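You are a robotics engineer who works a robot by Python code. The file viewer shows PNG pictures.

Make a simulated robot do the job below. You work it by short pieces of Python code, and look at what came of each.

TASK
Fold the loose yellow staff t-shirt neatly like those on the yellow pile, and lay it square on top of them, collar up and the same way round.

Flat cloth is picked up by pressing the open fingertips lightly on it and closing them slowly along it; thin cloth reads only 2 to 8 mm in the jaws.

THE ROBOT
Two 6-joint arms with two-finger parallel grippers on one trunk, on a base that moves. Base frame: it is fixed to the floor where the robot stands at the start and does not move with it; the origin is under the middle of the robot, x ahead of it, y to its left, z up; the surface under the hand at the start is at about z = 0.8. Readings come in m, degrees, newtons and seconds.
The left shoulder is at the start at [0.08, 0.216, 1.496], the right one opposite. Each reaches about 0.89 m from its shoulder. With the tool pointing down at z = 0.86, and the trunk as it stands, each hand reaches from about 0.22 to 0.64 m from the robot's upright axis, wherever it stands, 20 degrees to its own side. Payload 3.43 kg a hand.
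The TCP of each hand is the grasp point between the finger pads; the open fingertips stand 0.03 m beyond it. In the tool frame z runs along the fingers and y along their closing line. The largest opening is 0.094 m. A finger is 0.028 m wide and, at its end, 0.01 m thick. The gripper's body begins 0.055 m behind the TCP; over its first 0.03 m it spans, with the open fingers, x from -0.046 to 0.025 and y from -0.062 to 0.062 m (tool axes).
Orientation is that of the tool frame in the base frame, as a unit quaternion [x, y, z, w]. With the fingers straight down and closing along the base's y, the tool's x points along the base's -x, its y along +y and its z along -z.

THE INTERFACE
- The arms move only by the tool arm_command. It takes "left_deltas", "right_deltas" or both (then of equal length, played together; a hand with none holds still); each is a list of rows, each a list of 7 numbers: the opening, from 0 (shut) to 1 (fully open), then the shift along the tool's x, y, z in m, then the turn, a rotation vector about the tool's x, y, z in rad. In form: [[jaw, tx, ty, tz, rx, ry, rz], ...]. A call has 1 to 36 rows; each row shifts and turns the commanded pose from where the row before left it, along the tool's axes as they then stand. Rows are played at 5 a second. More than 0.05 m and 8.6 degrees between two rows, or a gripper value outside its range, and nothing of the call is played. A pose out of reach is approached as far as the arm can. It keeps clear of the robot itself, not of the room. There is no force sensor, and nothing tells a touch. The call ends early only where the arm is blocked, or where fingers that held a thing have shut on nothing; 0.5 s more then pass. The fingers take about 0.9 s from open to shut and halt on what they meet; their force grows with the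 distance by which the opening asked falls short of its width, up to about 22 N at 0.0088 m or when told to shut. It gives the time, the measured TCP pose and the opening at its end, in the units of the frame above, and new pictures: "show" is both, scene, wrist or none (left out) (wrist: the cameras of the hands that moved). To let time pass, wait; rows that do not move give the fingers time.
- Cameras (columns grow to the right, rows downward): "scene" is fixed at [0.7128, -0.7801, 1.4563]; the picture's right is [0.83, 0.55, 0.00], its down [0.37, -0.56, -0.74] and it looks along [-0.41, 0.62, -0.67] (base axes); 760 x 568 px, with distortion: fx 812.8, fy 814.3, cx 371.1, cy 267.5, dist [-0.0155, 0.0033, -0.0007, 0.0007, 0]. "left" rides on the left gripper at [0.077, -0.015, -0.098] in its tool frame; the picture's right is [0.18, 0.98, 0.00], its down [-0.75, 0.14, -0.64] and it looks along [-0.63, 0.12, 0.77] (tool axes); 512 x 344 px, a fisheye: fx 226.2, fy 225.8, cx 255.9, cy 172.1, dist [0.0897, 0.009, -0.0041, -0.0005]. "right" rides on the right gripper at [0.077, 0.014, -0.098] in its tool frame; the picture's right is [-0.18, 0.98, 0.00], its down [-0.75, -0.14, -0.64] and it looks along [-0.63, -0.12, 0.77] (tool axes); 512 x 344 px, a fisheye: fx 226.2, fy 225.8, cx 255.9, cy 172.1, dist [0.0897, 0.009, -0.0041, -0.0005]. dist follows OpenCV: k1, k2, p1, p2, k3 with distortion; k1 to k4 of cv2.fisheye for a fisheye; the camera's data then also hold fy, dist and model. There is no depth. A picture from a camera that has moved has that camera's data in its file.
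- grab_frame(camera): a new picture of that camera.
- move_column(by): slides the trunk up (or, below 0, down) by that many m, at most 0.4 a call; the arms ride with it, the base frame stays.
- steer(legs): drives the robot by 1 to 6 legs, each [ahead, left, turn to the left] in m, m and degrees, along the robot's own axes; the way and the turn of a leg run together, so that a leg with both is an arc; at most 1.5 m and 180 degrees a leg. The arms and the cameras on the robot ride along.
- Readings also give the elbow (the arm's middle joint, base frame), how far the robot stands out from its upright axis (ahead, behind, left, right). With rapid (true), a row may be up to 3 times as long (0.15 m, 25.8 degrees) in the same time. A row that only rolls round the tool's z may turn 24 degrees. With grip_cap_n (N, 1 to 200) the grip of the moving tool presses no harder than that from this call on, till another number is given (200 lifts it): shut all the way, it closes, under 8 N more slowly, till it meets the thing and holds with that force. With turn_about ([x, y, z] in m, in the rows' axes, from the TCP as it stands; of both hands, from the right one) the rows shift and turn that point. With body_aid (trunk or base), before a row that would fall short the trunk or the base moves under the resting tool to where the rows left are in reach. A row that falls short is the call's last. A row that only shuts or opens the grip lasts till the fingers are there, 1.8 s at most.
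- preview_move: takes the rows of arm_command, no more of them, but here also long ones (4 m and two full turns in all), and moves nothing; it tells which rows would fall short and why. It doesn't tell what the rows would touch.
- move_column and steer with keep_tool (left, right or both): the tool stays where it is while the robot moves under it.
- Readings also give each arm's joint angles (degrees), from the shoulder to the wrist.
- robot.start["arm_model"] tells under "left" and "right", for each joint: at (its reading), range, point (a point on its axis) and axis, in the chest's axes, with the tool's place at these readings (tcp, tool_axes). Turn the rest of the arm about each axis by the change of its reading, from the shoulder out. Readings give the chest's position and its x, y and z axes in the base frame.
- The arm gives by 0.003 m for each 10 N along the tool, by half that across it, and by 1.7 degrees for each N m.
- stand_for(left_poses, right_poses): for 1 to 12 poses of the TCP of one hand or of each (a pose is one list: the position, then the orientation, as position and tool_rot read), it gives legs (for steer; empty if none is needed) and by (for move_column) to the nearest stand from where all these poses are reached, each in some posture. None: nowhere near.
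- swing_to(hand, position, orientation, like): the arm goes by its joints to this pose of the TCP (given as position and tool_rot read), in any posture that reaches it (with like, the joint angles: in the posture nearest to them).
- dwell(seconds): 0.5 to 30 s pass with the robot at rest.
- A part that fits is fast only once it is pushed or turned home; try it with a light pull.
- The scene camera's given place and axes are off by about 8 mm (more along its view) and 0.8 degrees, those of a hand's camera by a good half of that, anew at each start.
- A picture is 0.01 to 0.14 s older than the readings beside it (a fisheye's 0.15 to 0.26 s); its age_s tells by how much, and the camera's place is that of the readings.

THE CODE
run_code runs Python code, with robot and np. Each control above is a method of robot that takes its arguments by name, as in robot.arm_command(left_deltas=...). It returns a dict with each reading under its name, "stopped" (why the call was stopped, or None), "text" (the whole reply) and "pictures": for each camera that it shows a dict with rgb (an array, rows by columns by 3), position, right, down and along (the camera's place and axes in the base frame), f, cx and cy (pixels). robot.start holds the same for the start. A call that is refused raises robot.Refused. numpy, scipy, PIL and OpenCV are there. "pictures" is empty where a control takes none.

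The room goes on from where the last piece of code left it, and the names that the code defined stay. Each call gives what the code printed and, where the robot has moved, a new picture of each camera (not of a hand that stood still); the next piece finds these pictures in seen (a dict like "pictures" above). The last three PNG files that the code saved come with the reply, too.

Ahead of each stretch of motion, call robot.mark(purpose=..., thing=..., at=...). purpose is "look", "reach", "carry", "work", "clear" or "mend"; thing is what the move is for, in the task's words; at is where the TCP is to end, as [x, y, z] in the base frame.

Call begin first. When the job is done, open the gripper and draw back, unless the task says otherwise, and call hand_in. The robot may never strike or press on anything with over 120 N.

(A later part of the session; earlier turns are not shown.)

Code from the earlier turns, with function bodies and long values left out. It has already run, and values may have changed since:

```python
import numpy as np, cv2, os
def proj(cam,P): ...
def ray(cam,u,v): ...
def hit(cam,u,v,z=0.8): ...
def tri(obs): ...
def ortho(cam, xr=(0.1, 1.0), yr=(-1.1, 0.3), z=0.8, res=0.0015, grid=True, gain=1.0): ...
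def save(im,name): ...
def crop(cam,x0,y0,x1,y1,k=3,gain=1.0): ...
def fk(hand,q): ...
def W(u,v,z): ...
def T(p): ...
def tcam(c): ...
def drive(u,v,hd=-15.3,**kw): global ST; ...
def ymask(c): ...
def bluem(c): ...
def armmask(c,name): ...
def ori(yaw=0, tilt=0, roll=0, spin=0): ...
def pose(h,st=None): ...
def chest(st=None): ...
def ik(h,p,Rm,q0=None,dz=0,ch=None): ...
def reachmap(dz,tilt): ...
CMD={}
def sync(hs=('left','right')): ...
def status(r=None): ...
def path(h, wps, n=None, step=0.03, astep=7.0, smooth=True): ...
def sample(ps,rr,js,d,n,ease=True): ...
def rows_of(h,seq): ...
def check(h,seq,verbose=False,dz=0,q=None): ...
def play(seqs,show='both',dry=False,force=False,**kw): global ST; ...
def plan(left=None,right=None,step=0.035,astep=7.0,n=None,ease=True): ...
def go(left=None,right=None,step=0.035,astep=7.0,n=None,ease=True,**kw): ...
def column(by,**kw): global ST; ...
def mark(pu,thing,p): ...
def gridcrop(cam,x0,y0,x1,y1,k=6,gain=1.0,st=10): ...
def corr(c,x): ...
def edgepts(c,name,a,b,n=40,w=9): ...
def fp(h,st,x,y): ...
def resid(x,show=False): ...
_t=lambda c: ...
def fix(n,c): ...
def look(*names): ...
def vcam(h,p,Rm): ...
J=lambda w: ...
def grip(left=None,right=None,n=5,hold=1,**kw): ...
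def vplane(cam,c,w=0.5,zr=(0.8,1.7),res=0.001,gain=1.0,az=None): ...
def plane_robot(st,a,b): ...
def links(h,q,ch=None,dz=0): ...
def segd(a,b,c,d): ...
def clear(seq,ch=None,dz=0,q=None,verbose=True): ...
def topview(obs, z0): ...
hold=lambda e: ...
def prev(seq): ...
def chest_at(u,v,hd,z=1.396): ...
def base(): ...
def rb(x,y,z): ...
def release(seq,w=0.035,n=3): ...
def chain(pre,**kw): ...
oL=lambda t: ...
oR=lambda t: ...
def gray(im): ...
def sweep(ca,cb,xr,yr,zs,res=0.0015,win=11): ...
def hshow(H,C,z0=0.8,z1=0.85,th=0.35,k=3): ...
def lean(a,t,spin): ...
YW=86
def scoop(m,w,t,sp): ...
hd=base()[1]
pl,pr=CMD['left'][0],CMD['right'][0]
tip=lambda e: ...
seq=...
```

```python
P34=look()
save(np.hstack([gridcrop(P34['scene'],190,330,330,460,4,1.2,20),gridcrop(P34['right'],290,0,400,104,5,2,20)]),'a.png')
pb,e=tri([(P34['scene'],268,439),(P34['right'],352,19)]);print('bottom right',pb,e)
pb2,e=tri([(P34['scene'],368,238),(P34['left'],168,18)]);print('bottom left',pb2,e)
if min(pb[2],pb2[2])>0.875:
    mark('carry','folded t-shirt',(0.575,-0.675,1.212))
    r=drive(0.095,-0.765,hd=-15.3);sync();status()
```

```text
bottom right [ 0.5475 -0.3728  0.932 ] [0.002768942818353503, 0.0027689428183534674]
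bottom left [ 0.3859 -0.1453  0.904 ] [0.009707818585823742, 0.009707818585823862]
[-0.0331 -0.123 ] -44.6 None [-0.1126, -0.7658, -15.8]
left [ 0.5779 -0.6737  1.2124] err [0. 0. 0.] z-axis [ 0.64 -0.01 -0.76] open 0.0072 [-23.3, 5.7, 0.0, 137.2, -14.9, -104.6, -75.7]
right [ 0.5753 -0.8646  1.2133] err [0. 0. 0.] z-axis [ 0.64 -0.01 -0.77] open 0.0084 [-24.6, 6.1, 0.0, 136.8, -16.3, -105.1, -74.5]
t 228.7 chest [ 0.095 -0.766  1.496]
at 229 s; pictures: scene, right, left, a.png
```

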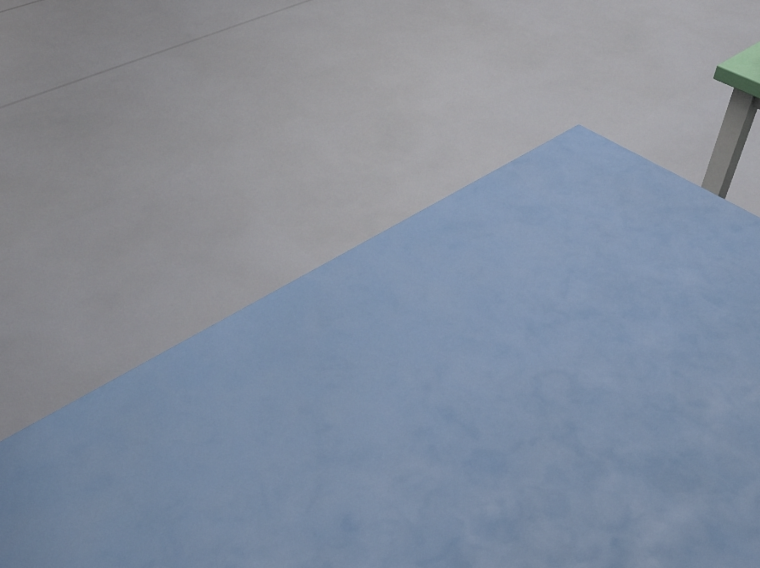

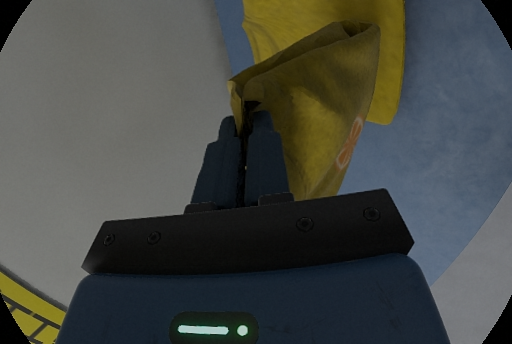

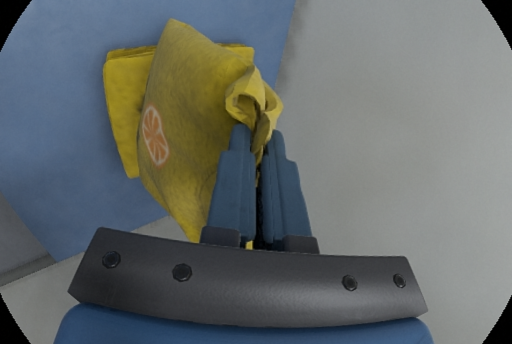

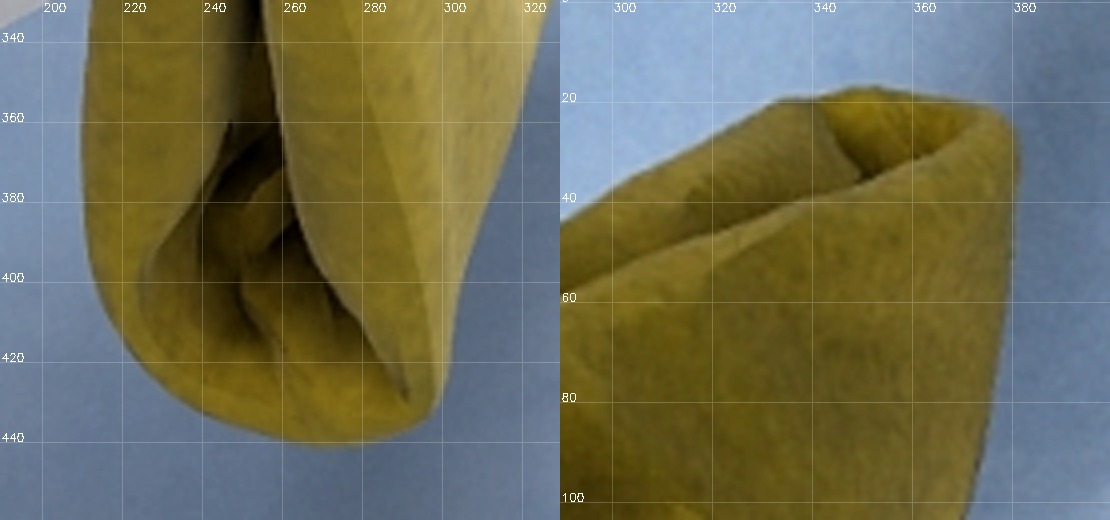

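```python
P35=look('left','right')
PX,PY=(0.48,0.96),(-1.05,-0.62)
save(np.hstack([ortho(P35['left'],PX,PY,z=0.855,res=0.0007,gain=1.1),ortho(P35['right'],PX,PY,z=0.855,res=0.0007,gain=1.8)]),'a.png')
save(np.hstack([vplane(P35['left'],(0.6,-0.77),w=0.36,zr=(0.85,1.25),res=0.0006,gain=1.1,az=0),vplane(P35['right'],(0.6,-0.77),w=0.36,zr=(0.85,1.25),res=0.0006,gain=1.8,az=0)]),'b.png')
for nm,c,uv in(('L bottom',P35['left'],(168,18)),('L bottom2',P35['left'],(190,24)),('R bottom',P35['right'],(352,18)),('R b near',P35['right'],(380,24)),('R b far',P35['right'],(333,20))):
    print(nm,[hit(c,*uv,z).round(3).tolist() for z in(0.91,0.93,0.95)])
```

```text
L bottom [[0.653, -0.637, 0.91], [0.645, -0.635, 0.93], [0.637, -0.633, 0.95]]
L bottom2 [[0.69, -0.646, 0.91], [0.68, -0.644, 0.93], [0.67, -0.641, 0.95]]
R bottom [[0.627, -0.906, 0.91], [0.62, -0.908, 0.93], [0.613, -0.91, 0.95]]
R b near [[0.585, -0.898, 0.91], [0.58, -0.9, 0.93], [0.576, -0.902, 0.95]]
R b far [[0.658, -0.904, 0.91], [0.649, -0.906, 0.93], [0.64, -0.908, 0.95]]
at 230 s; pictures: a.png, b.png
```

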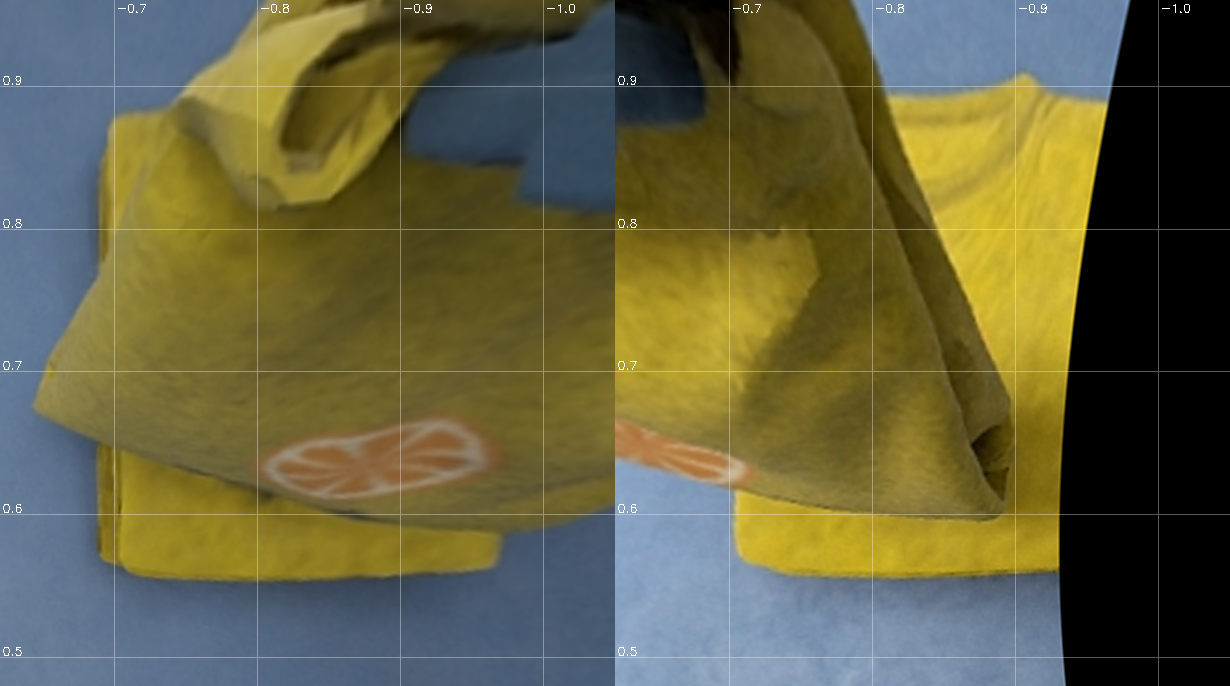

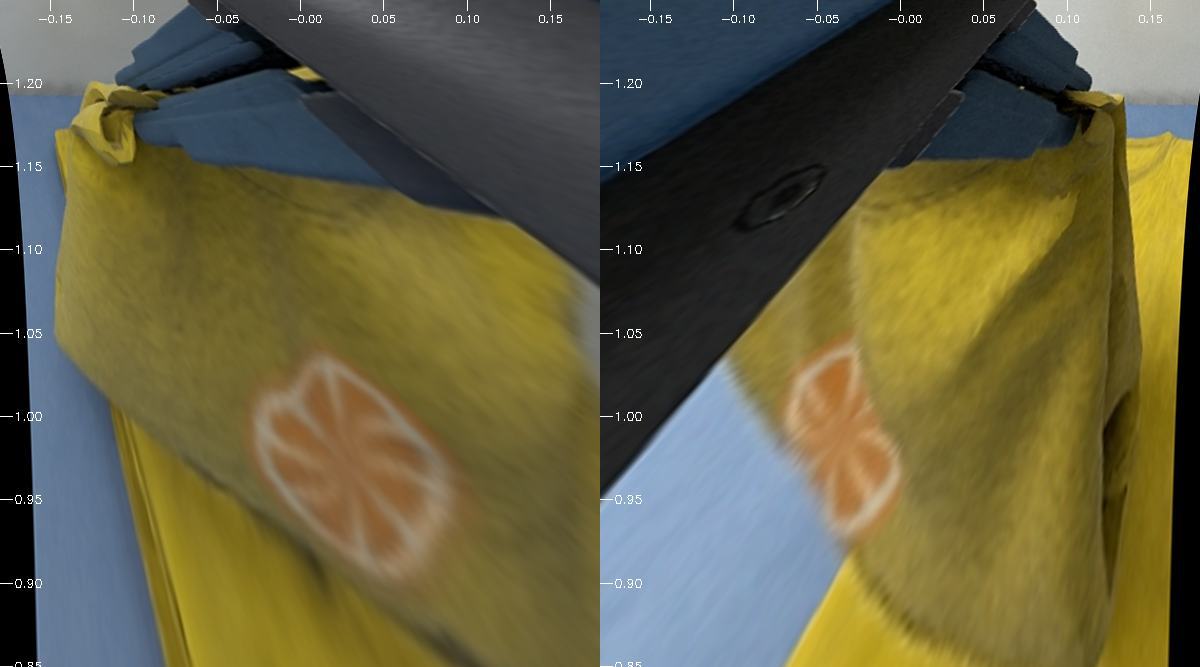

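```python
VC=-0.833
def both(u,z,t,v=None,half=0.095):
    v=VC if v is None else v
    Rl,Rr=oL(t),oR(t)
    return (np.array([u,v+half,z])-0.03*Rl[:,2],Rl,0),(np.array([u,v-half,z])-0.03*Rr[:,2],Rr,0)
def two(ws,**kw):
    w=[both(*a) for a in ws];return plan(left=[a for a,b in w],right=[b for a,b in w],**kw)
seq=two([(0.562,1.178,40,-0.822),(0.552,1.135,38)],step=0.014,astep=4)
clear(seq)
mark('carry','folded t-shirt',seq['left'][-1][0])
if prev(seq):
    r=play(seq)
    P36=look('left','right')
    save(np.hstack([ortho(P36['left'],PX,PY,z=0.86,res=0.0007,gain=1.1),ortho(P36['right'],PX,PY,z=0.86,res=0.0007,gain=1.8)]),'a.png')
```

```text
arm gap (np.float64(0.08), 8, 2, 2) lowest 1.083 to column 0.22 ik err 0.0 {'left': array([ -38.,    0.,    0.,  132.,  -23., -100.,  -62.]), 'right': array([-14.,  -9.,   0., 141.,  -8., -95., -80.])}
every row is in reach
left rows 9 bad 0 max joint step 3.4 end [ -38.    0.    0.  132.  -23. -100.  -62.]
right rows 9 bad 0 max joint step 2.8 end [-14.  -9.   0. 141.  -8. -95. -80.]
left [ 0.5334 -0.7406  1.1584] err [-0.1 -2.6 -0.2] z-axis [ 0.61 -0.   -0.79] open 0.0072 [-38.5, 0.1, 0.0, 132.4, -23.2, -100.4, -61.7]
right [ 0.5333 -0.9296  1.158 ] err [-0.2 -1.6 -0.6] z-axis [ 0.62 -0.   -0.79] open 0.0084 [-13.9, -8.7, 0.0, 141.3, -8.2, -95.0, -80.3]
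t 232.0 chest [ 0.095 -0.768  1.496]
at 232 s; pictures: scene, right, left, a.png
```

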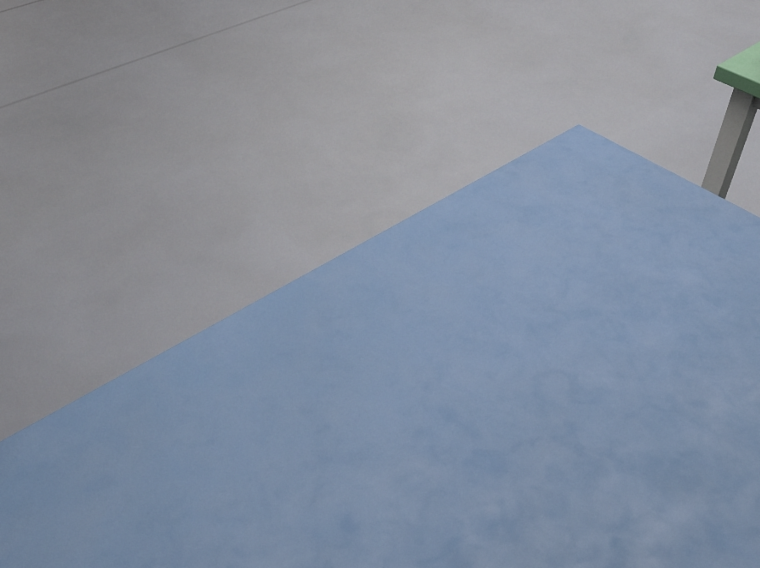

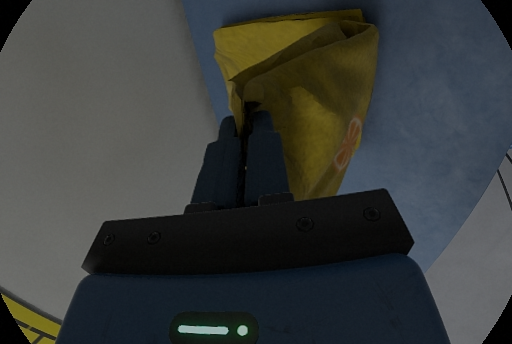

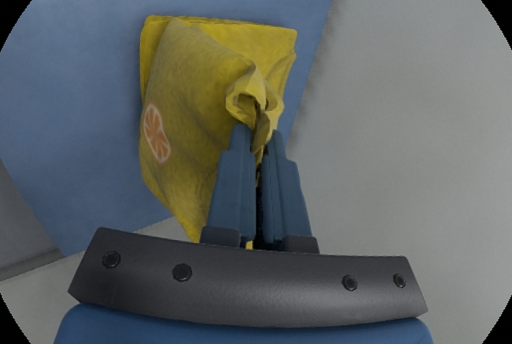

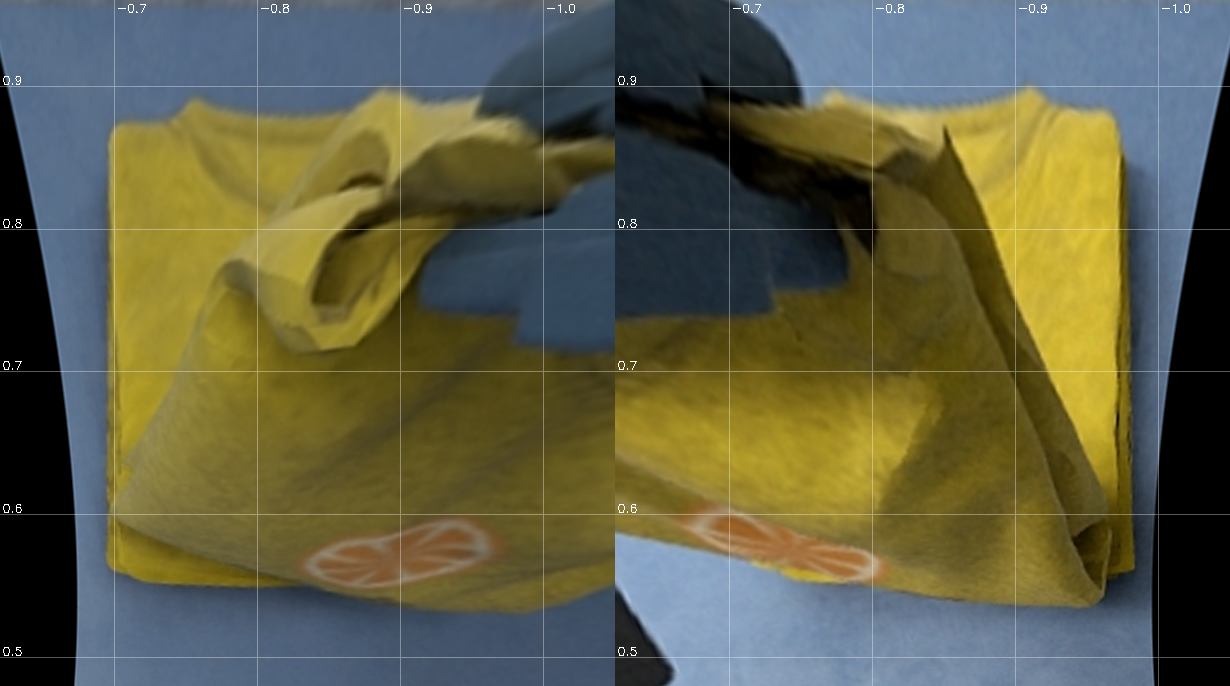

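```python
def both(u,z,t,v=None,yaw=0,half=0.095):
    v=VC if v is None else v;Rl,Rr=ori(yaw,t,0,-90),ori(yaw,t,0,90);d=half*np.array([-np.sin(np.radians(yaw)),np.cos(np.radians(yaw)),0]);c=np.array([u,v,z])
    return (c+d-0.03*Rl[:,2],Rl,0),(c-d-0.03*Rr[:,2],Rr,0)
seq=two([(0.541,1.136,38,None,8),(0.543,1.118,37,None,8),(0.575,1.092,35,None,6),(0.64,1.05,33,None,3),(0.70,1.005,31,None,0)],step=0.014,astep=3)
clear(seq)
mark('carry','folded t-shirt',seq['left'][-1][0])
if prev(seq):
    r=play(seq)
    P37=look('left','right')
    save(np.hstack([ortho(P37['left'],PX,PY,z=0.865,res=0.0007,gain=1.1),ortho(P37['right'],PX,PY,z=0.865,res=0.0007,gain=1.8)]),'a.png')
```

```text
arm gap (np.float64(0.08), 19, 2, 2) lowest 1.084 to column 0.219 ik err 0.0 {'left': array([-24.,  15.,   0.,  91., -13., -78., -66.]), 'right': array([ -9.,  10.,   0.,  98.,  -4., -77., -82.])}
every row is in reach
left rows 20 bad 0 max joint step 3.7 end [-24.  15.   0.  91. -13. -78. -66.]
right rows 20 bad 0 max joint step 3.4 end [ -9.  10.   0.  98.  -4. -77. -82.]
left [ 0.6844 -0.7397  1.0305] err [-0.2 -1.7 -0.2] z-axis [ 0.52 -0.   -0.86] open 0.0072 [-24.3, 14.6, 0.0, 91.4, -12.8, -77.8, -65.6]
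right [ 0.6846 -0.9289  1.0299] err [ 0.  -0.9 -0.8] z-axis [ 0.51  0.   -0.86] open 0.0084 [-8.3, 9.5, 0.0, 98.2, -3.8, -77.0, -82.6]
t 237.6 chest [ 0.095 -0.768  1.496]
at 238 s; pictures: scene, right, left, a.png
```

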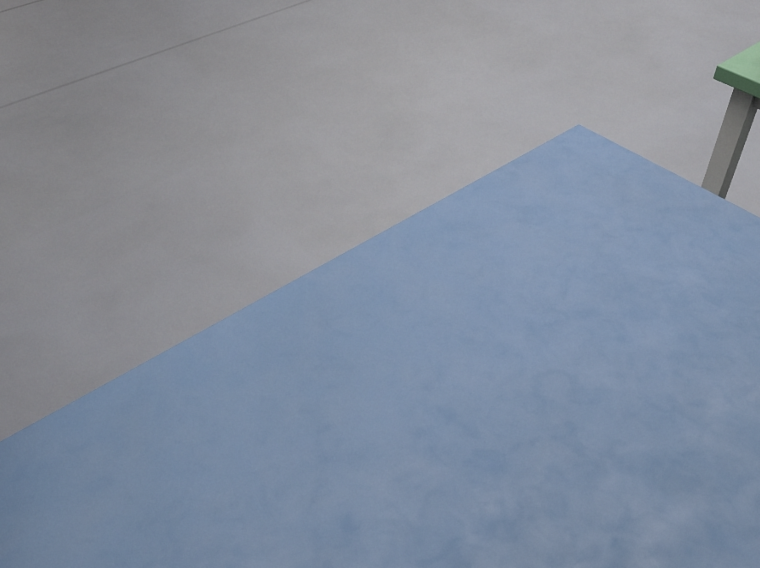

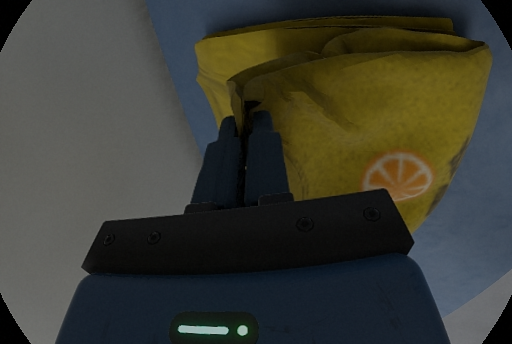

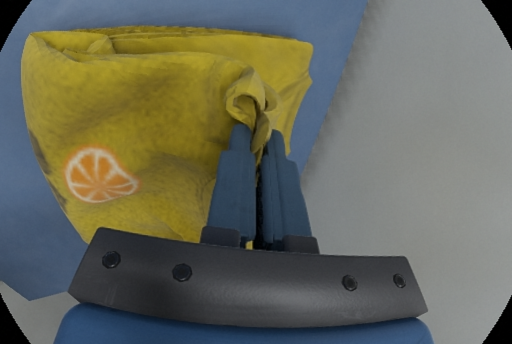

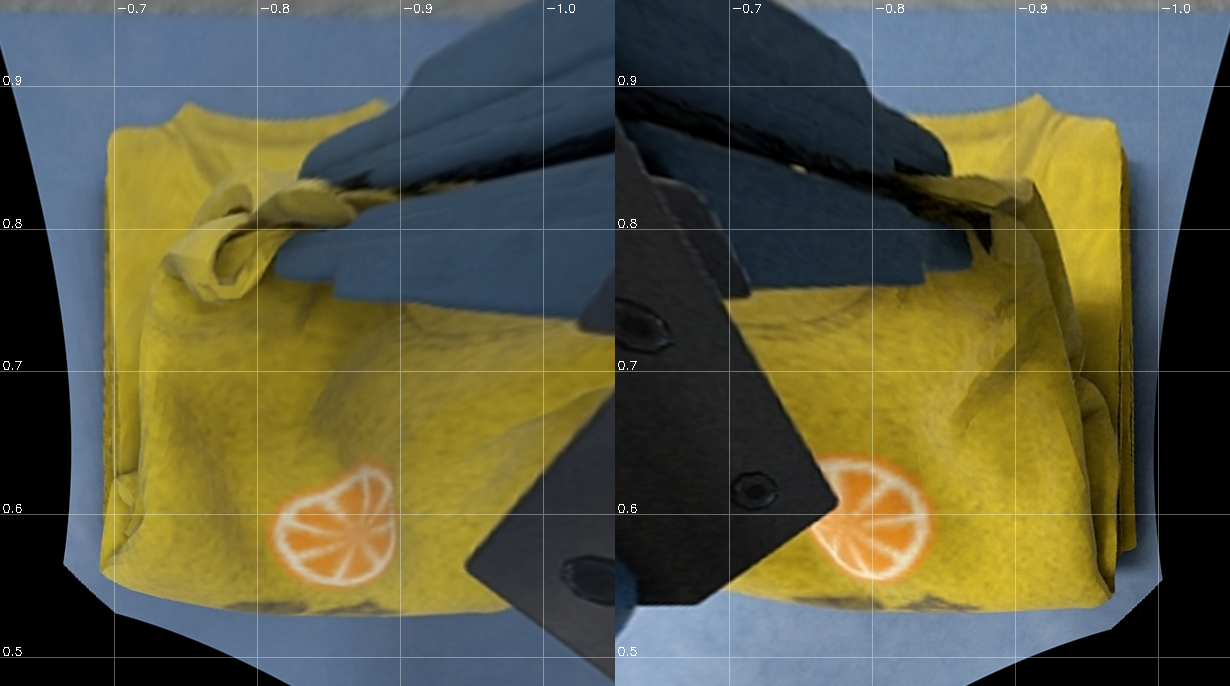

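```python
mark('carry','folded t-shirt',both(0.835,0.895,24)[0][0])
column(-0.16,keep_tool='both')
seq=two([(0.77,0.955,28),(0.835,0.897,24)],step=0.014,astep=3)
clear(seq)
if prev(seq):
    r=play(seq)
    P38=look('left','right')
    save(np.hstack([ortho(P38['left'],PX,PY,z=0.875,res=0.0007,gain=1.1),ortho(P38['right'],PX,PY,z=0.875,res=0.0007,gain=1.8)]),'a.png')
```

```text
left [ 0.6848 -0.7399  1.0309] err [0. 0. 0.] z-axis [ 0.52 -0.   -0.86] open 0.0072 [-24.3, 24.4, 0.0, 107.9, -12.9, -103.4, -71.4]
right [ 0.6851 -0.9288  1.0311] err [0. 0. 0.] z-axis [ 0.51  0.   -0.86] open 0.0084 [-8.3, 20.2, 0.0, 114.9, -3.8, -104.2, -84.4]
t 240.7 chest [ 0.095 -0.768  1.335]
arm gap (np.float64(0.079), 0, 2, 2) lowest 0.955 to column 0.286 ik err 0.0 {'left': array([-18.,  43.,   0.,  57.,  -8., -77., -72.]), 'right': array([ -6.,  38.,   0.,  66.,  -2., -80., -84.])}
every row is in reach
left rows 14 bad 0 max joint step 5.3 end [-18.  43.   0.  57.  -8. -77. -72.]
right rows 14 bad 0 max joint step 4.8 end [ -6.  38.   0.  66.  -2. -80. -84.]
left [ 0.8219 -0.7379  0.9248] err [-0.9  0.1  0.4] z-axis [ 0.41  0.   -0.91] open 0.0072 [-17.6, 42.5, 0.0, 57.6, -7.6, -77.3, -71.5]
right [ 0.822  -0.9291  0.9243] err [-0.8 -1.1 -0.1] z-axis [ 0.41  0.   -0.91] open 0.0087 [-6.2, 37.9, 0.0, 65.9, -2.2, -79.9, -84.2]
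t 244.5 chest [ 0.095 -0.768  1.336]
at 245 s; pictures: scene, right, left, a.png
```

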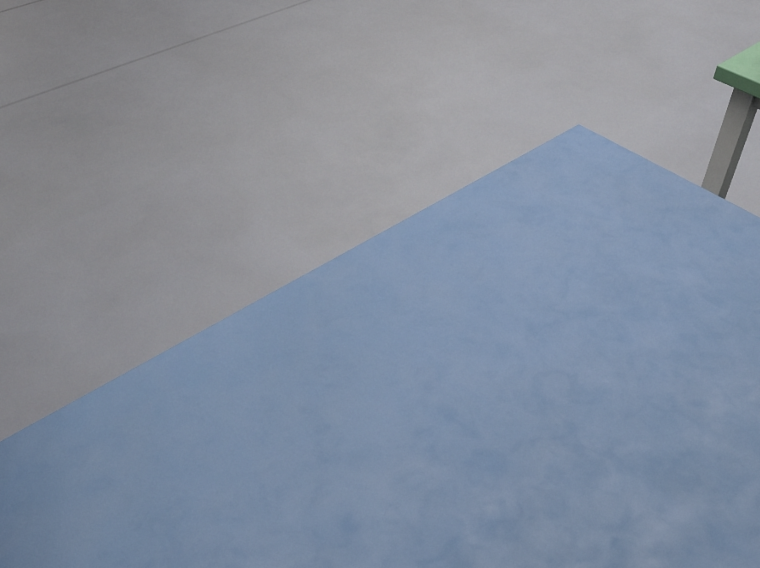

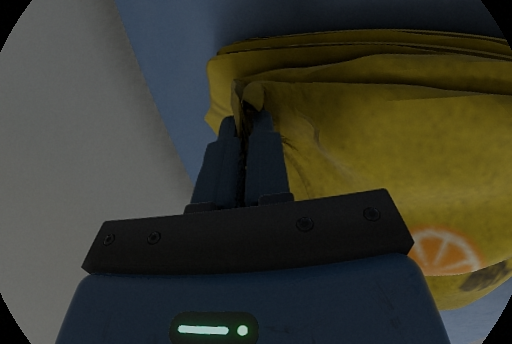

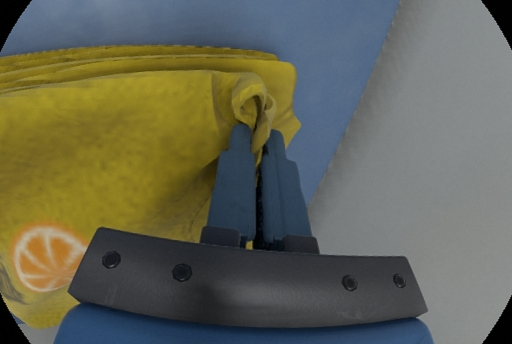

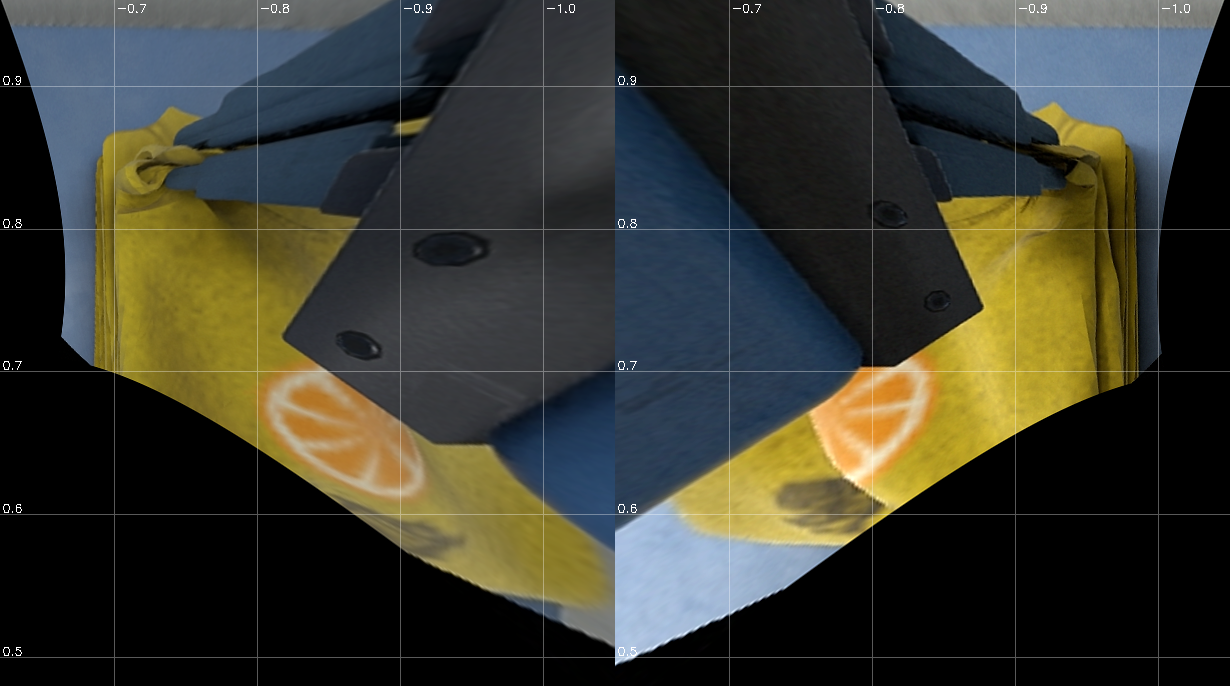

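```python
save(np.hstack([gridcrop(P38['left'],0,190,130,340,5,1.2,10),gridcrop(P38['right'],382,190,512,340,5,2.2,10)]),'a.png')
save(np.hstack([gridcrop(P38['left'],170,40,320,190,4.5,1.1,10),gridcrop(P38['right'],180,30,330,180,4.5,2.2,10)]),'b.png')
print(P38['left']['position'],P38['right']['position'])
```

```text
[ 0.7754 -0.6628  0.9975] [ 0.7665 -1.0025  1.0049]
at 245 s; pictures: a.png, b.png
```

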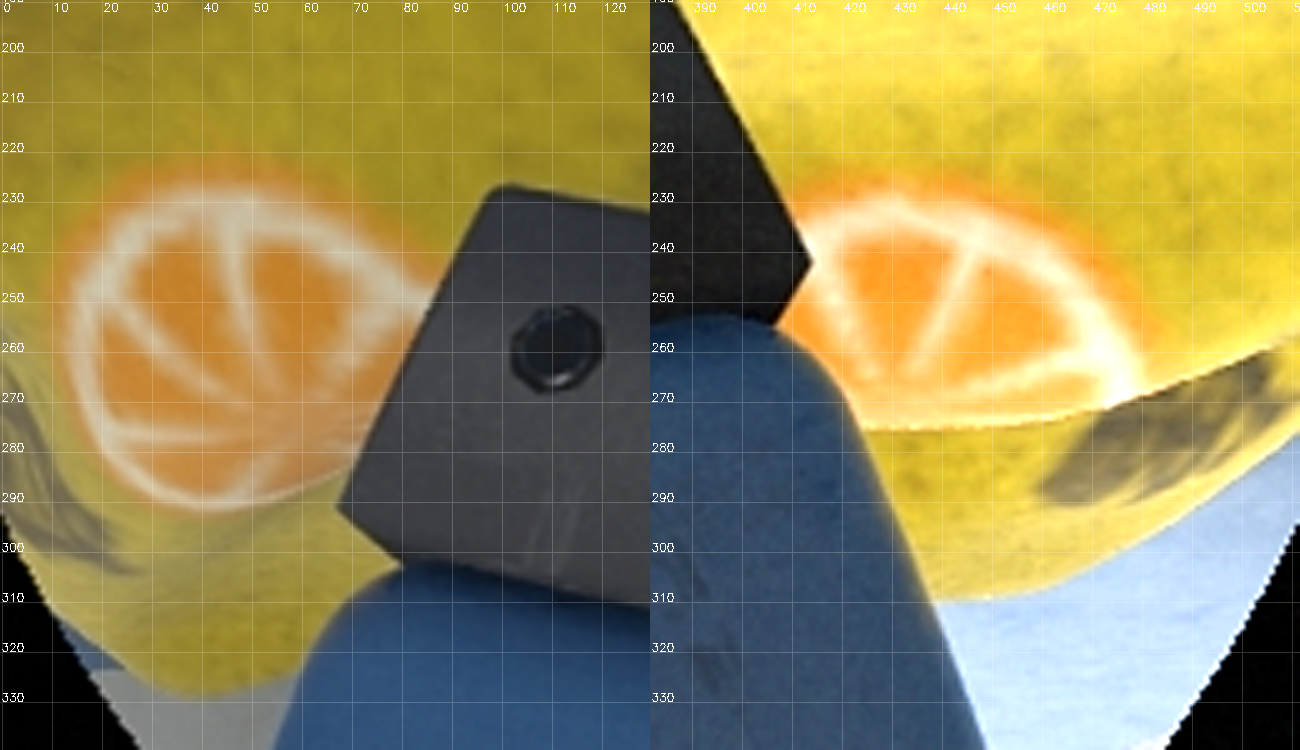

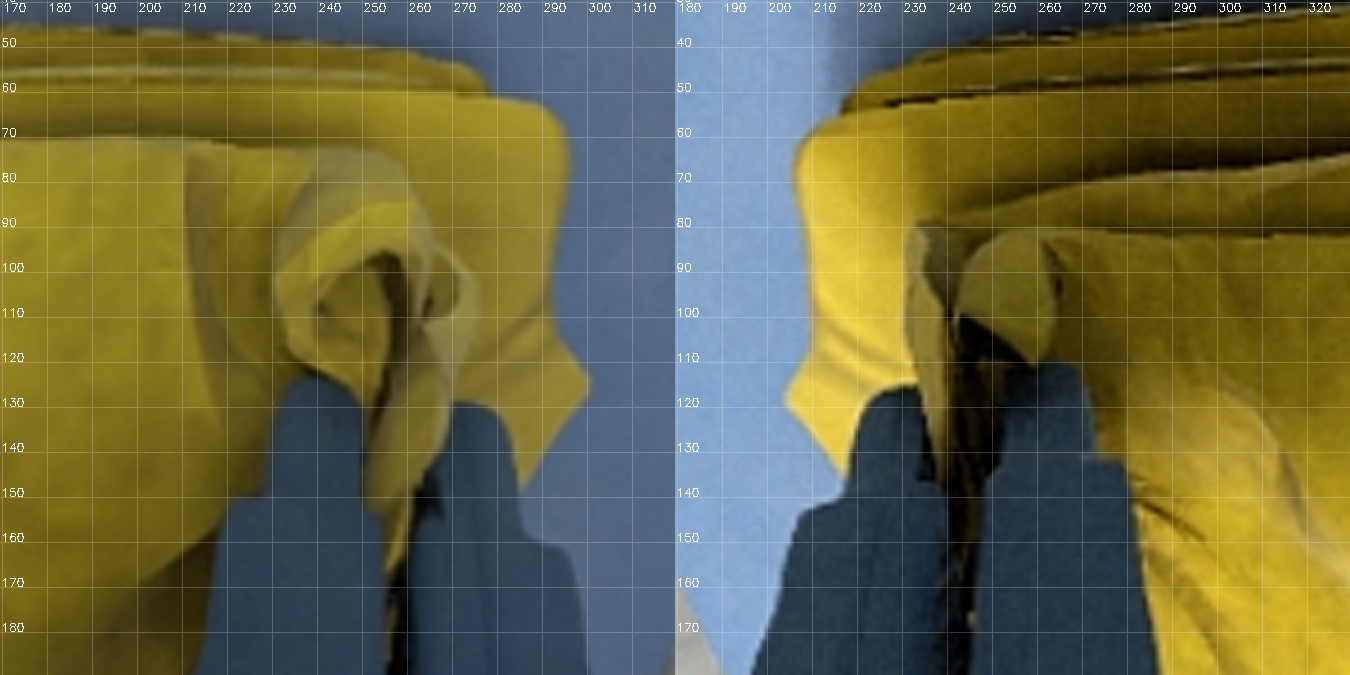

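```python
def lowtip(u,z,t,w,half=0.099):
    a=np.radians(t);ww=max(w,0.008);l,r_=both(u+ww/2*np.cos(a),z+ww/2*np.sin(a),t,None,0,half)
    return (l[0],l[1],J(w)),(r_[0],r_[1],J(w))
ws=[(0.836,0.892,24,0,0.097),(0.841,0.887,24,0,0.099),(0.844,0.883,24,0),(0.844,0.882,24,0.014),(0.844,0.882,24,0.026),(0.849,0.882,25,0.032),(0.859,0.881,26,0.032),(0.871,0.880,27,0.032),(0.883,0.881,28,0.032),(0.889,0.89,29,0.032),(0.889,0.908,30,0.032),(0.878,0.935,30,0.032)]
w=[lowtip(*a) for a in ws];seq={'left':[a for a,b in w],'right':[b for a,b in w]}
for dz in(0,-0.04,-0.07): clear(seq,dz=dz)
```

```text
arm gap (np.float64(0.084), 0, 2, 2) lowest 0.979 to column 0.369 ik err 0.0 {'left': array([-16.,  51.,   0.,  48.,  -9., -70., -72.]), 'right': array([ -6.,  46.,   0.,  57.,  -3., -73., -85.])}
arm gap (np.float64(0.084), 0, 2, 2) lowest 0.979 to column 0.371 ik err 0.0 {'left': array([-16.,  52.,   0.,  53.,  -9., -76., -73.]), 'right': array([ -6.,  47.,   0.,  61.,  -3., -79., -85.])}
arm gap (np.float64(0.084), 0, 2, 2) lowest 0.964 to column 0.375 ik err 0.0 {'left': array([-16.,  53.,   0.,  56.,  -8., -80., -74.]), 'right': array([ -6.,  49.,   0.,  64.,  -2., -83., -85.])}
at 245 s; pictures: none, as the robot has not moved
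```

```python
full=seq;s1={h:q[:6] for h,q in full.items()}
mark('carry','folded t-shirt',s1['left'][-1][0])
if prev(s1):
    r=play(s1)
    P39=look('left','right')
    save(np.hstack([crop(P39['left'],130,30,350,230,3.4,1.1),crop(P39['right'],160,20,380,220,3.4,2.1)]),'a.png')
```

```text
every row is in reach
left rows 6 bad 0 max joint step 2.7 end [-16.  48.   0.  45.  -8. -69. -72.]
right rows 6 bad 0 max joint step 2.5 end [ -6.  43.   0.  54.  -2. -73. -85.]
left [ 0.8505 -0.7329  0.9161] err [-0.3  1.1  0.1] z-axis [ 0.42 -0.   -0.91] open 0.0315 [-16.3, 48.4, 0.0, 44.7, -7.4, -69.6, -71.9]
right [ 0.8503 -0.9326  0.9157] err [-0.5 -0.6 -0.3] z-axis [ 0.42 -0.   -0.91] open 0.0319 [-5.7, 42.8, 0.0, 55.0, -2.5, -72.8, -84.6]
t 246.7 chest [ 0.095 -0.768  1.335]
at 247 s; pictures: scene, right, left, a.png
```

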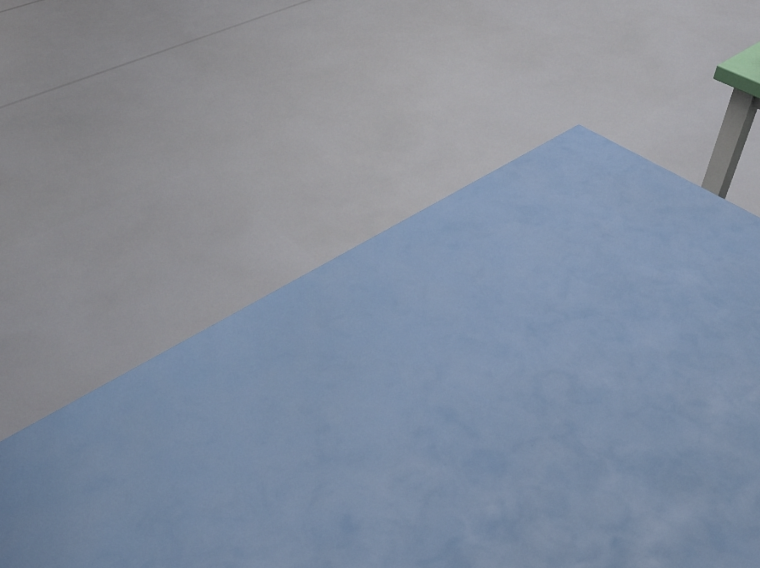

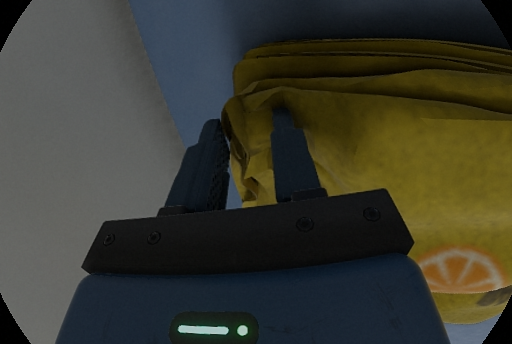

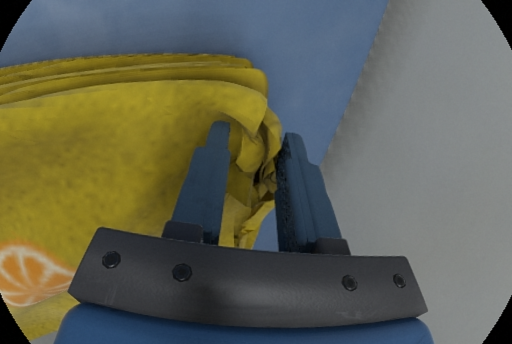

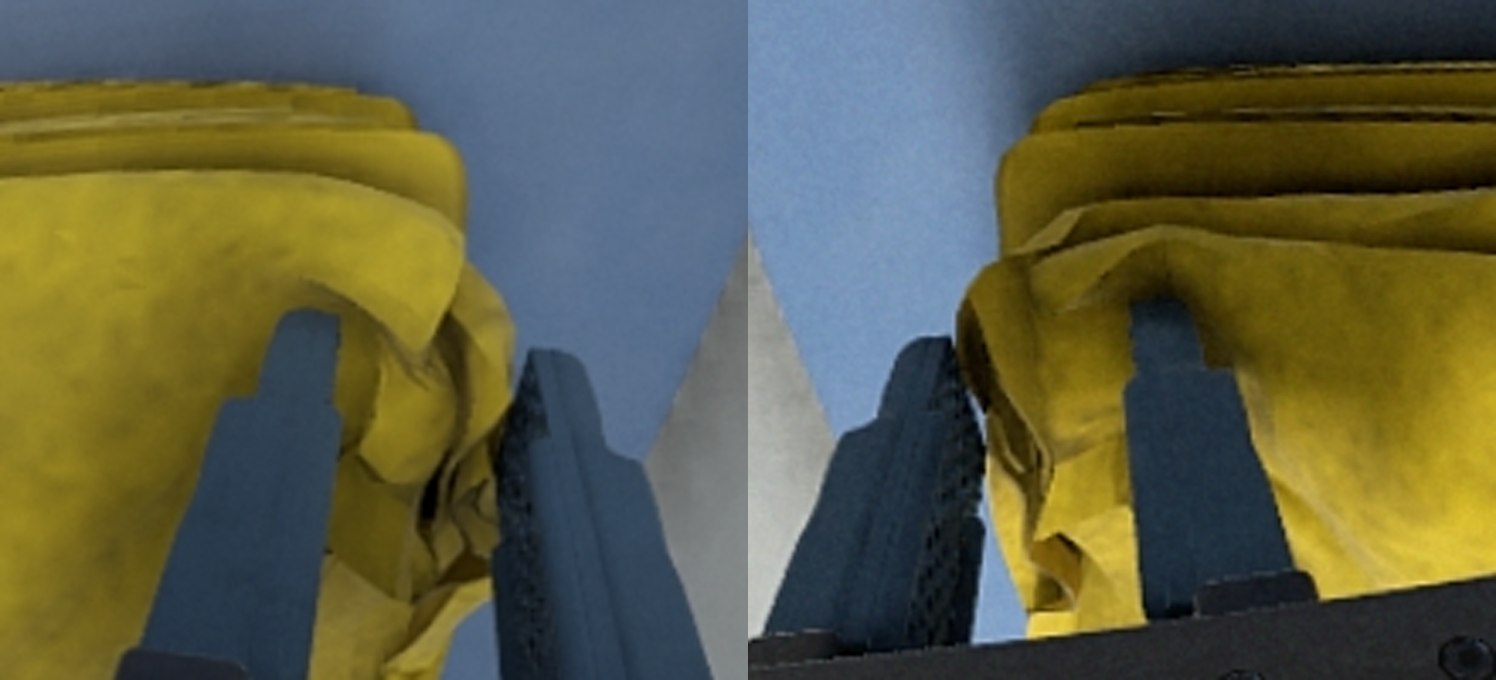

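```python
ws=[(0.856,0.885,26,0.034),(0.869,0.885,27,0.034),(0.881,0.885,28,0.034),(0.888,0.892,29,0.034),(0.888,0.91,30,0.034)]
w=[lowtip(*a) for a in ws];pre={'left':[a for a,b in w],'right':[b for a,b in w]}
seq=chain(pre,left=[((0.83,-0.72,0.99),oL(26),J(0.05)),((0.73,-0.69,1.03),oL(20),1)],right=[((0.83,-0.945,0.99),oR(26),J(0.05)),((0.73,-0.975,1.03),oR(20),1)],step=0.028)
clear(seq)
mark('clear','folded t-shirt',(0.73,-0.69,1.03))
if prev(seq):
    r=play(seq)
    P40=look('left','right')
    save(np.hstack([ortho(P40['left'],PX,PY,z=0.88,res=0.0007,gain=1.1),ortho(P40['right'],PX,PY,z=0.88,res=0.0007,gain=1.8)]),'a.png')
```

```text
arm gap (np.float64(0.088), 4, 2, 2) lowest 0.984 to column 0.34 ik err 0.0 {'left': array([ -15.,   33.,    0.,   95.,   -6., -109.,  -77.]), 'right': array([  -2.,   32.,    0.,   99.,   -0., -110.,  -89.])}
every row is in reach
left rows 13 bad 0 max joint step 11.2 end [ -15.   33.    0.   95.   -6. -109.  -77.]
right rows 13 bad 0 max joint step 9.1 end [  -2.   32.    0.   99.   -0. -110.  -89.]
left [ 0.7298 -0.6899  1.0296] err [-0.2  0.1 -0.4] z-axis [ 0.34 -0.   -0.94] open 0.0939 [-15.2, 33.4, 0.0, 95.3, -5.6, -109.4, -76.8]
right [ 0.73   -0.976   1.0287] err [ 0.  -1.  -1.3] z-axis [ 0.34  0.   -0.94] open 0.0939 [-1.6, 31.4, 0.0, 98.8, -0.2, -110.0, -89.0]
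t 250.5 chest [ 0.095 -0.768  1.336]
at 251 s; pictures: scene, right, left, a.png
```

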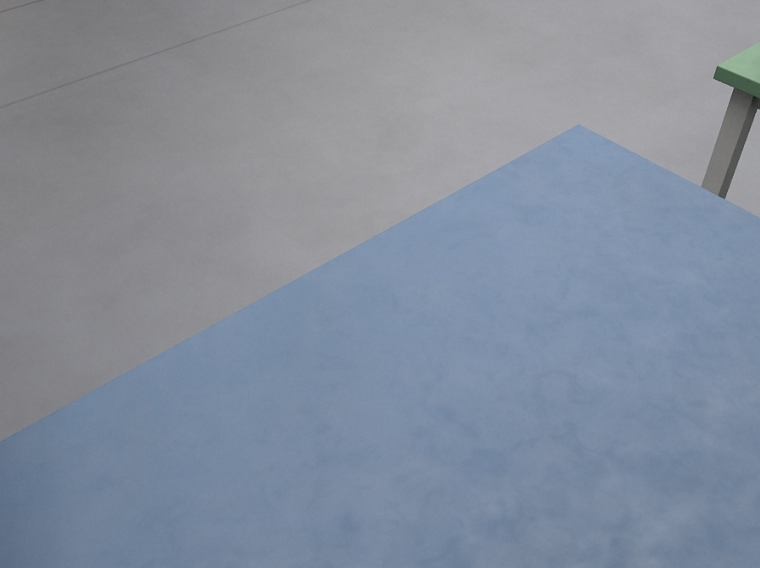

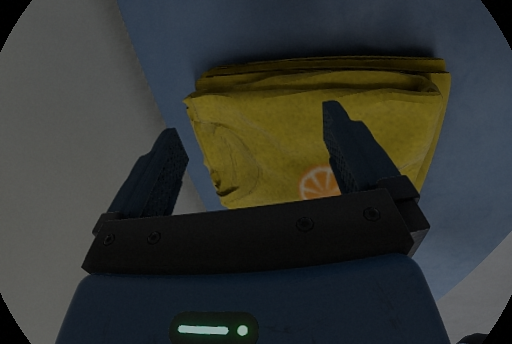

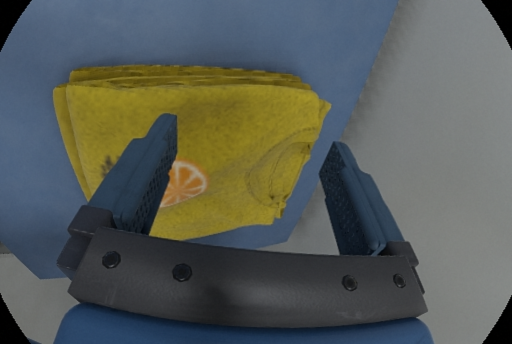

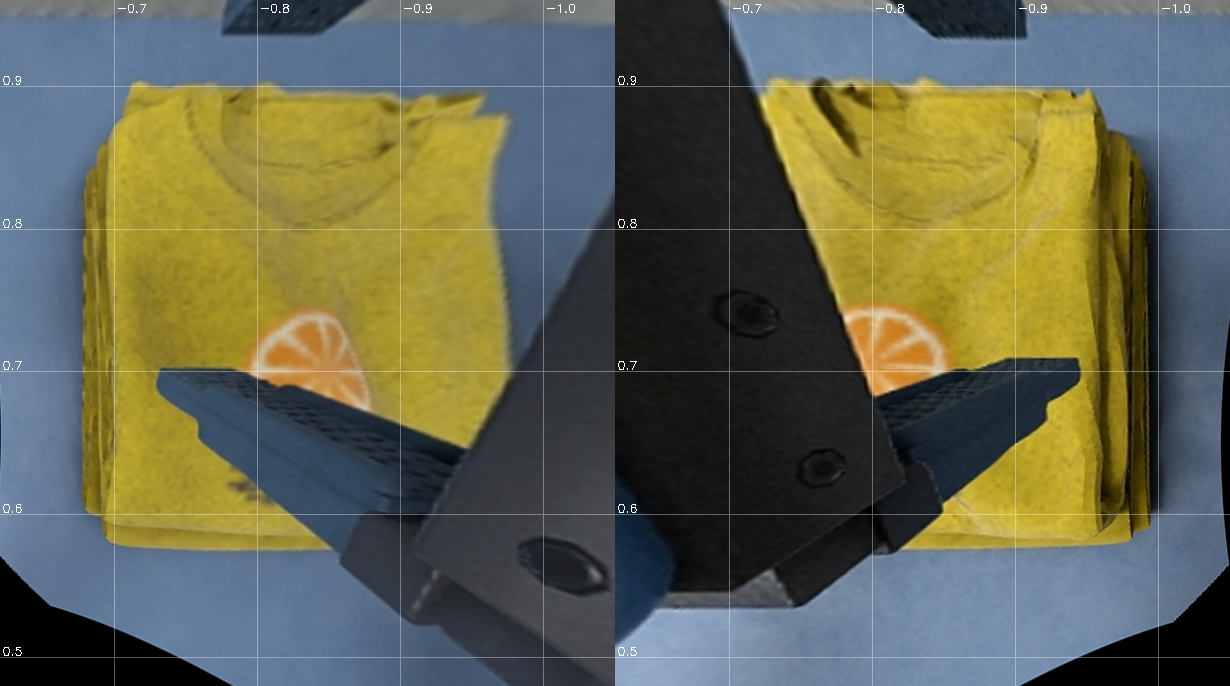

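```python
save(gridcrop(P40['left'],40,55,340,245,4.5,1.15,20),'a.png')
save(gridcrop(P40['right'],170,45,460,215,4.5,2.2,20),'b.png')
zs=np.arange(0.85,0.92,0.0015)
H,C=sweep(P40['left'],P40['right'],(0.54,0.92),(-1.0,-0.67),zs,win=13)
save(hshow(H,C,0.855,0.915,0.35,3),'c.png')
for u in np.arange(0.88,0.57,-0.03):
    i=int((0.92-u)/0.0015);print('%.2f'%u,' '.join(('%3d'%((H[i,j]-0.855)*1000) if C[i,j]>0.35 else '  .') for j in [int((-0.67-v)/0.0015) for v in np.arange(-0.71,-0.97,-0.02)]))
```

```text
0.88   5   .  14  11   .   .  -5   .  26   .  33  35   .
0.85  -2  14   0  11   .   8   .  23  15  63   .  45  33
0.82   .   .   .   .  26   .   .  24  23  21  21  29  29
0.79   .   .   .  29  48   .   .  29  27   .   .  35  33
0.76   .   .   .   .   .   .   .  29   .   .   .  35  35
0.73   .   .   .   6   .  15  33   .   .   .   .   .  35
0.70   .   .   .   .   .  24  20   .  44   .   .   .  33
0.67   .   .   .   .   .   .   .   .   .   .   .   .   .
0.64   .   .   .   .   .   .   .   .   .   .   .   .   .
0.61   .   .   .   .   .   .   .   .   .   .   .   .   .
0.58   .   .   .   .   .   .  14  -5   .   .   .   .   .
at 251 s; pictures: a.png, b.png, c.png
```

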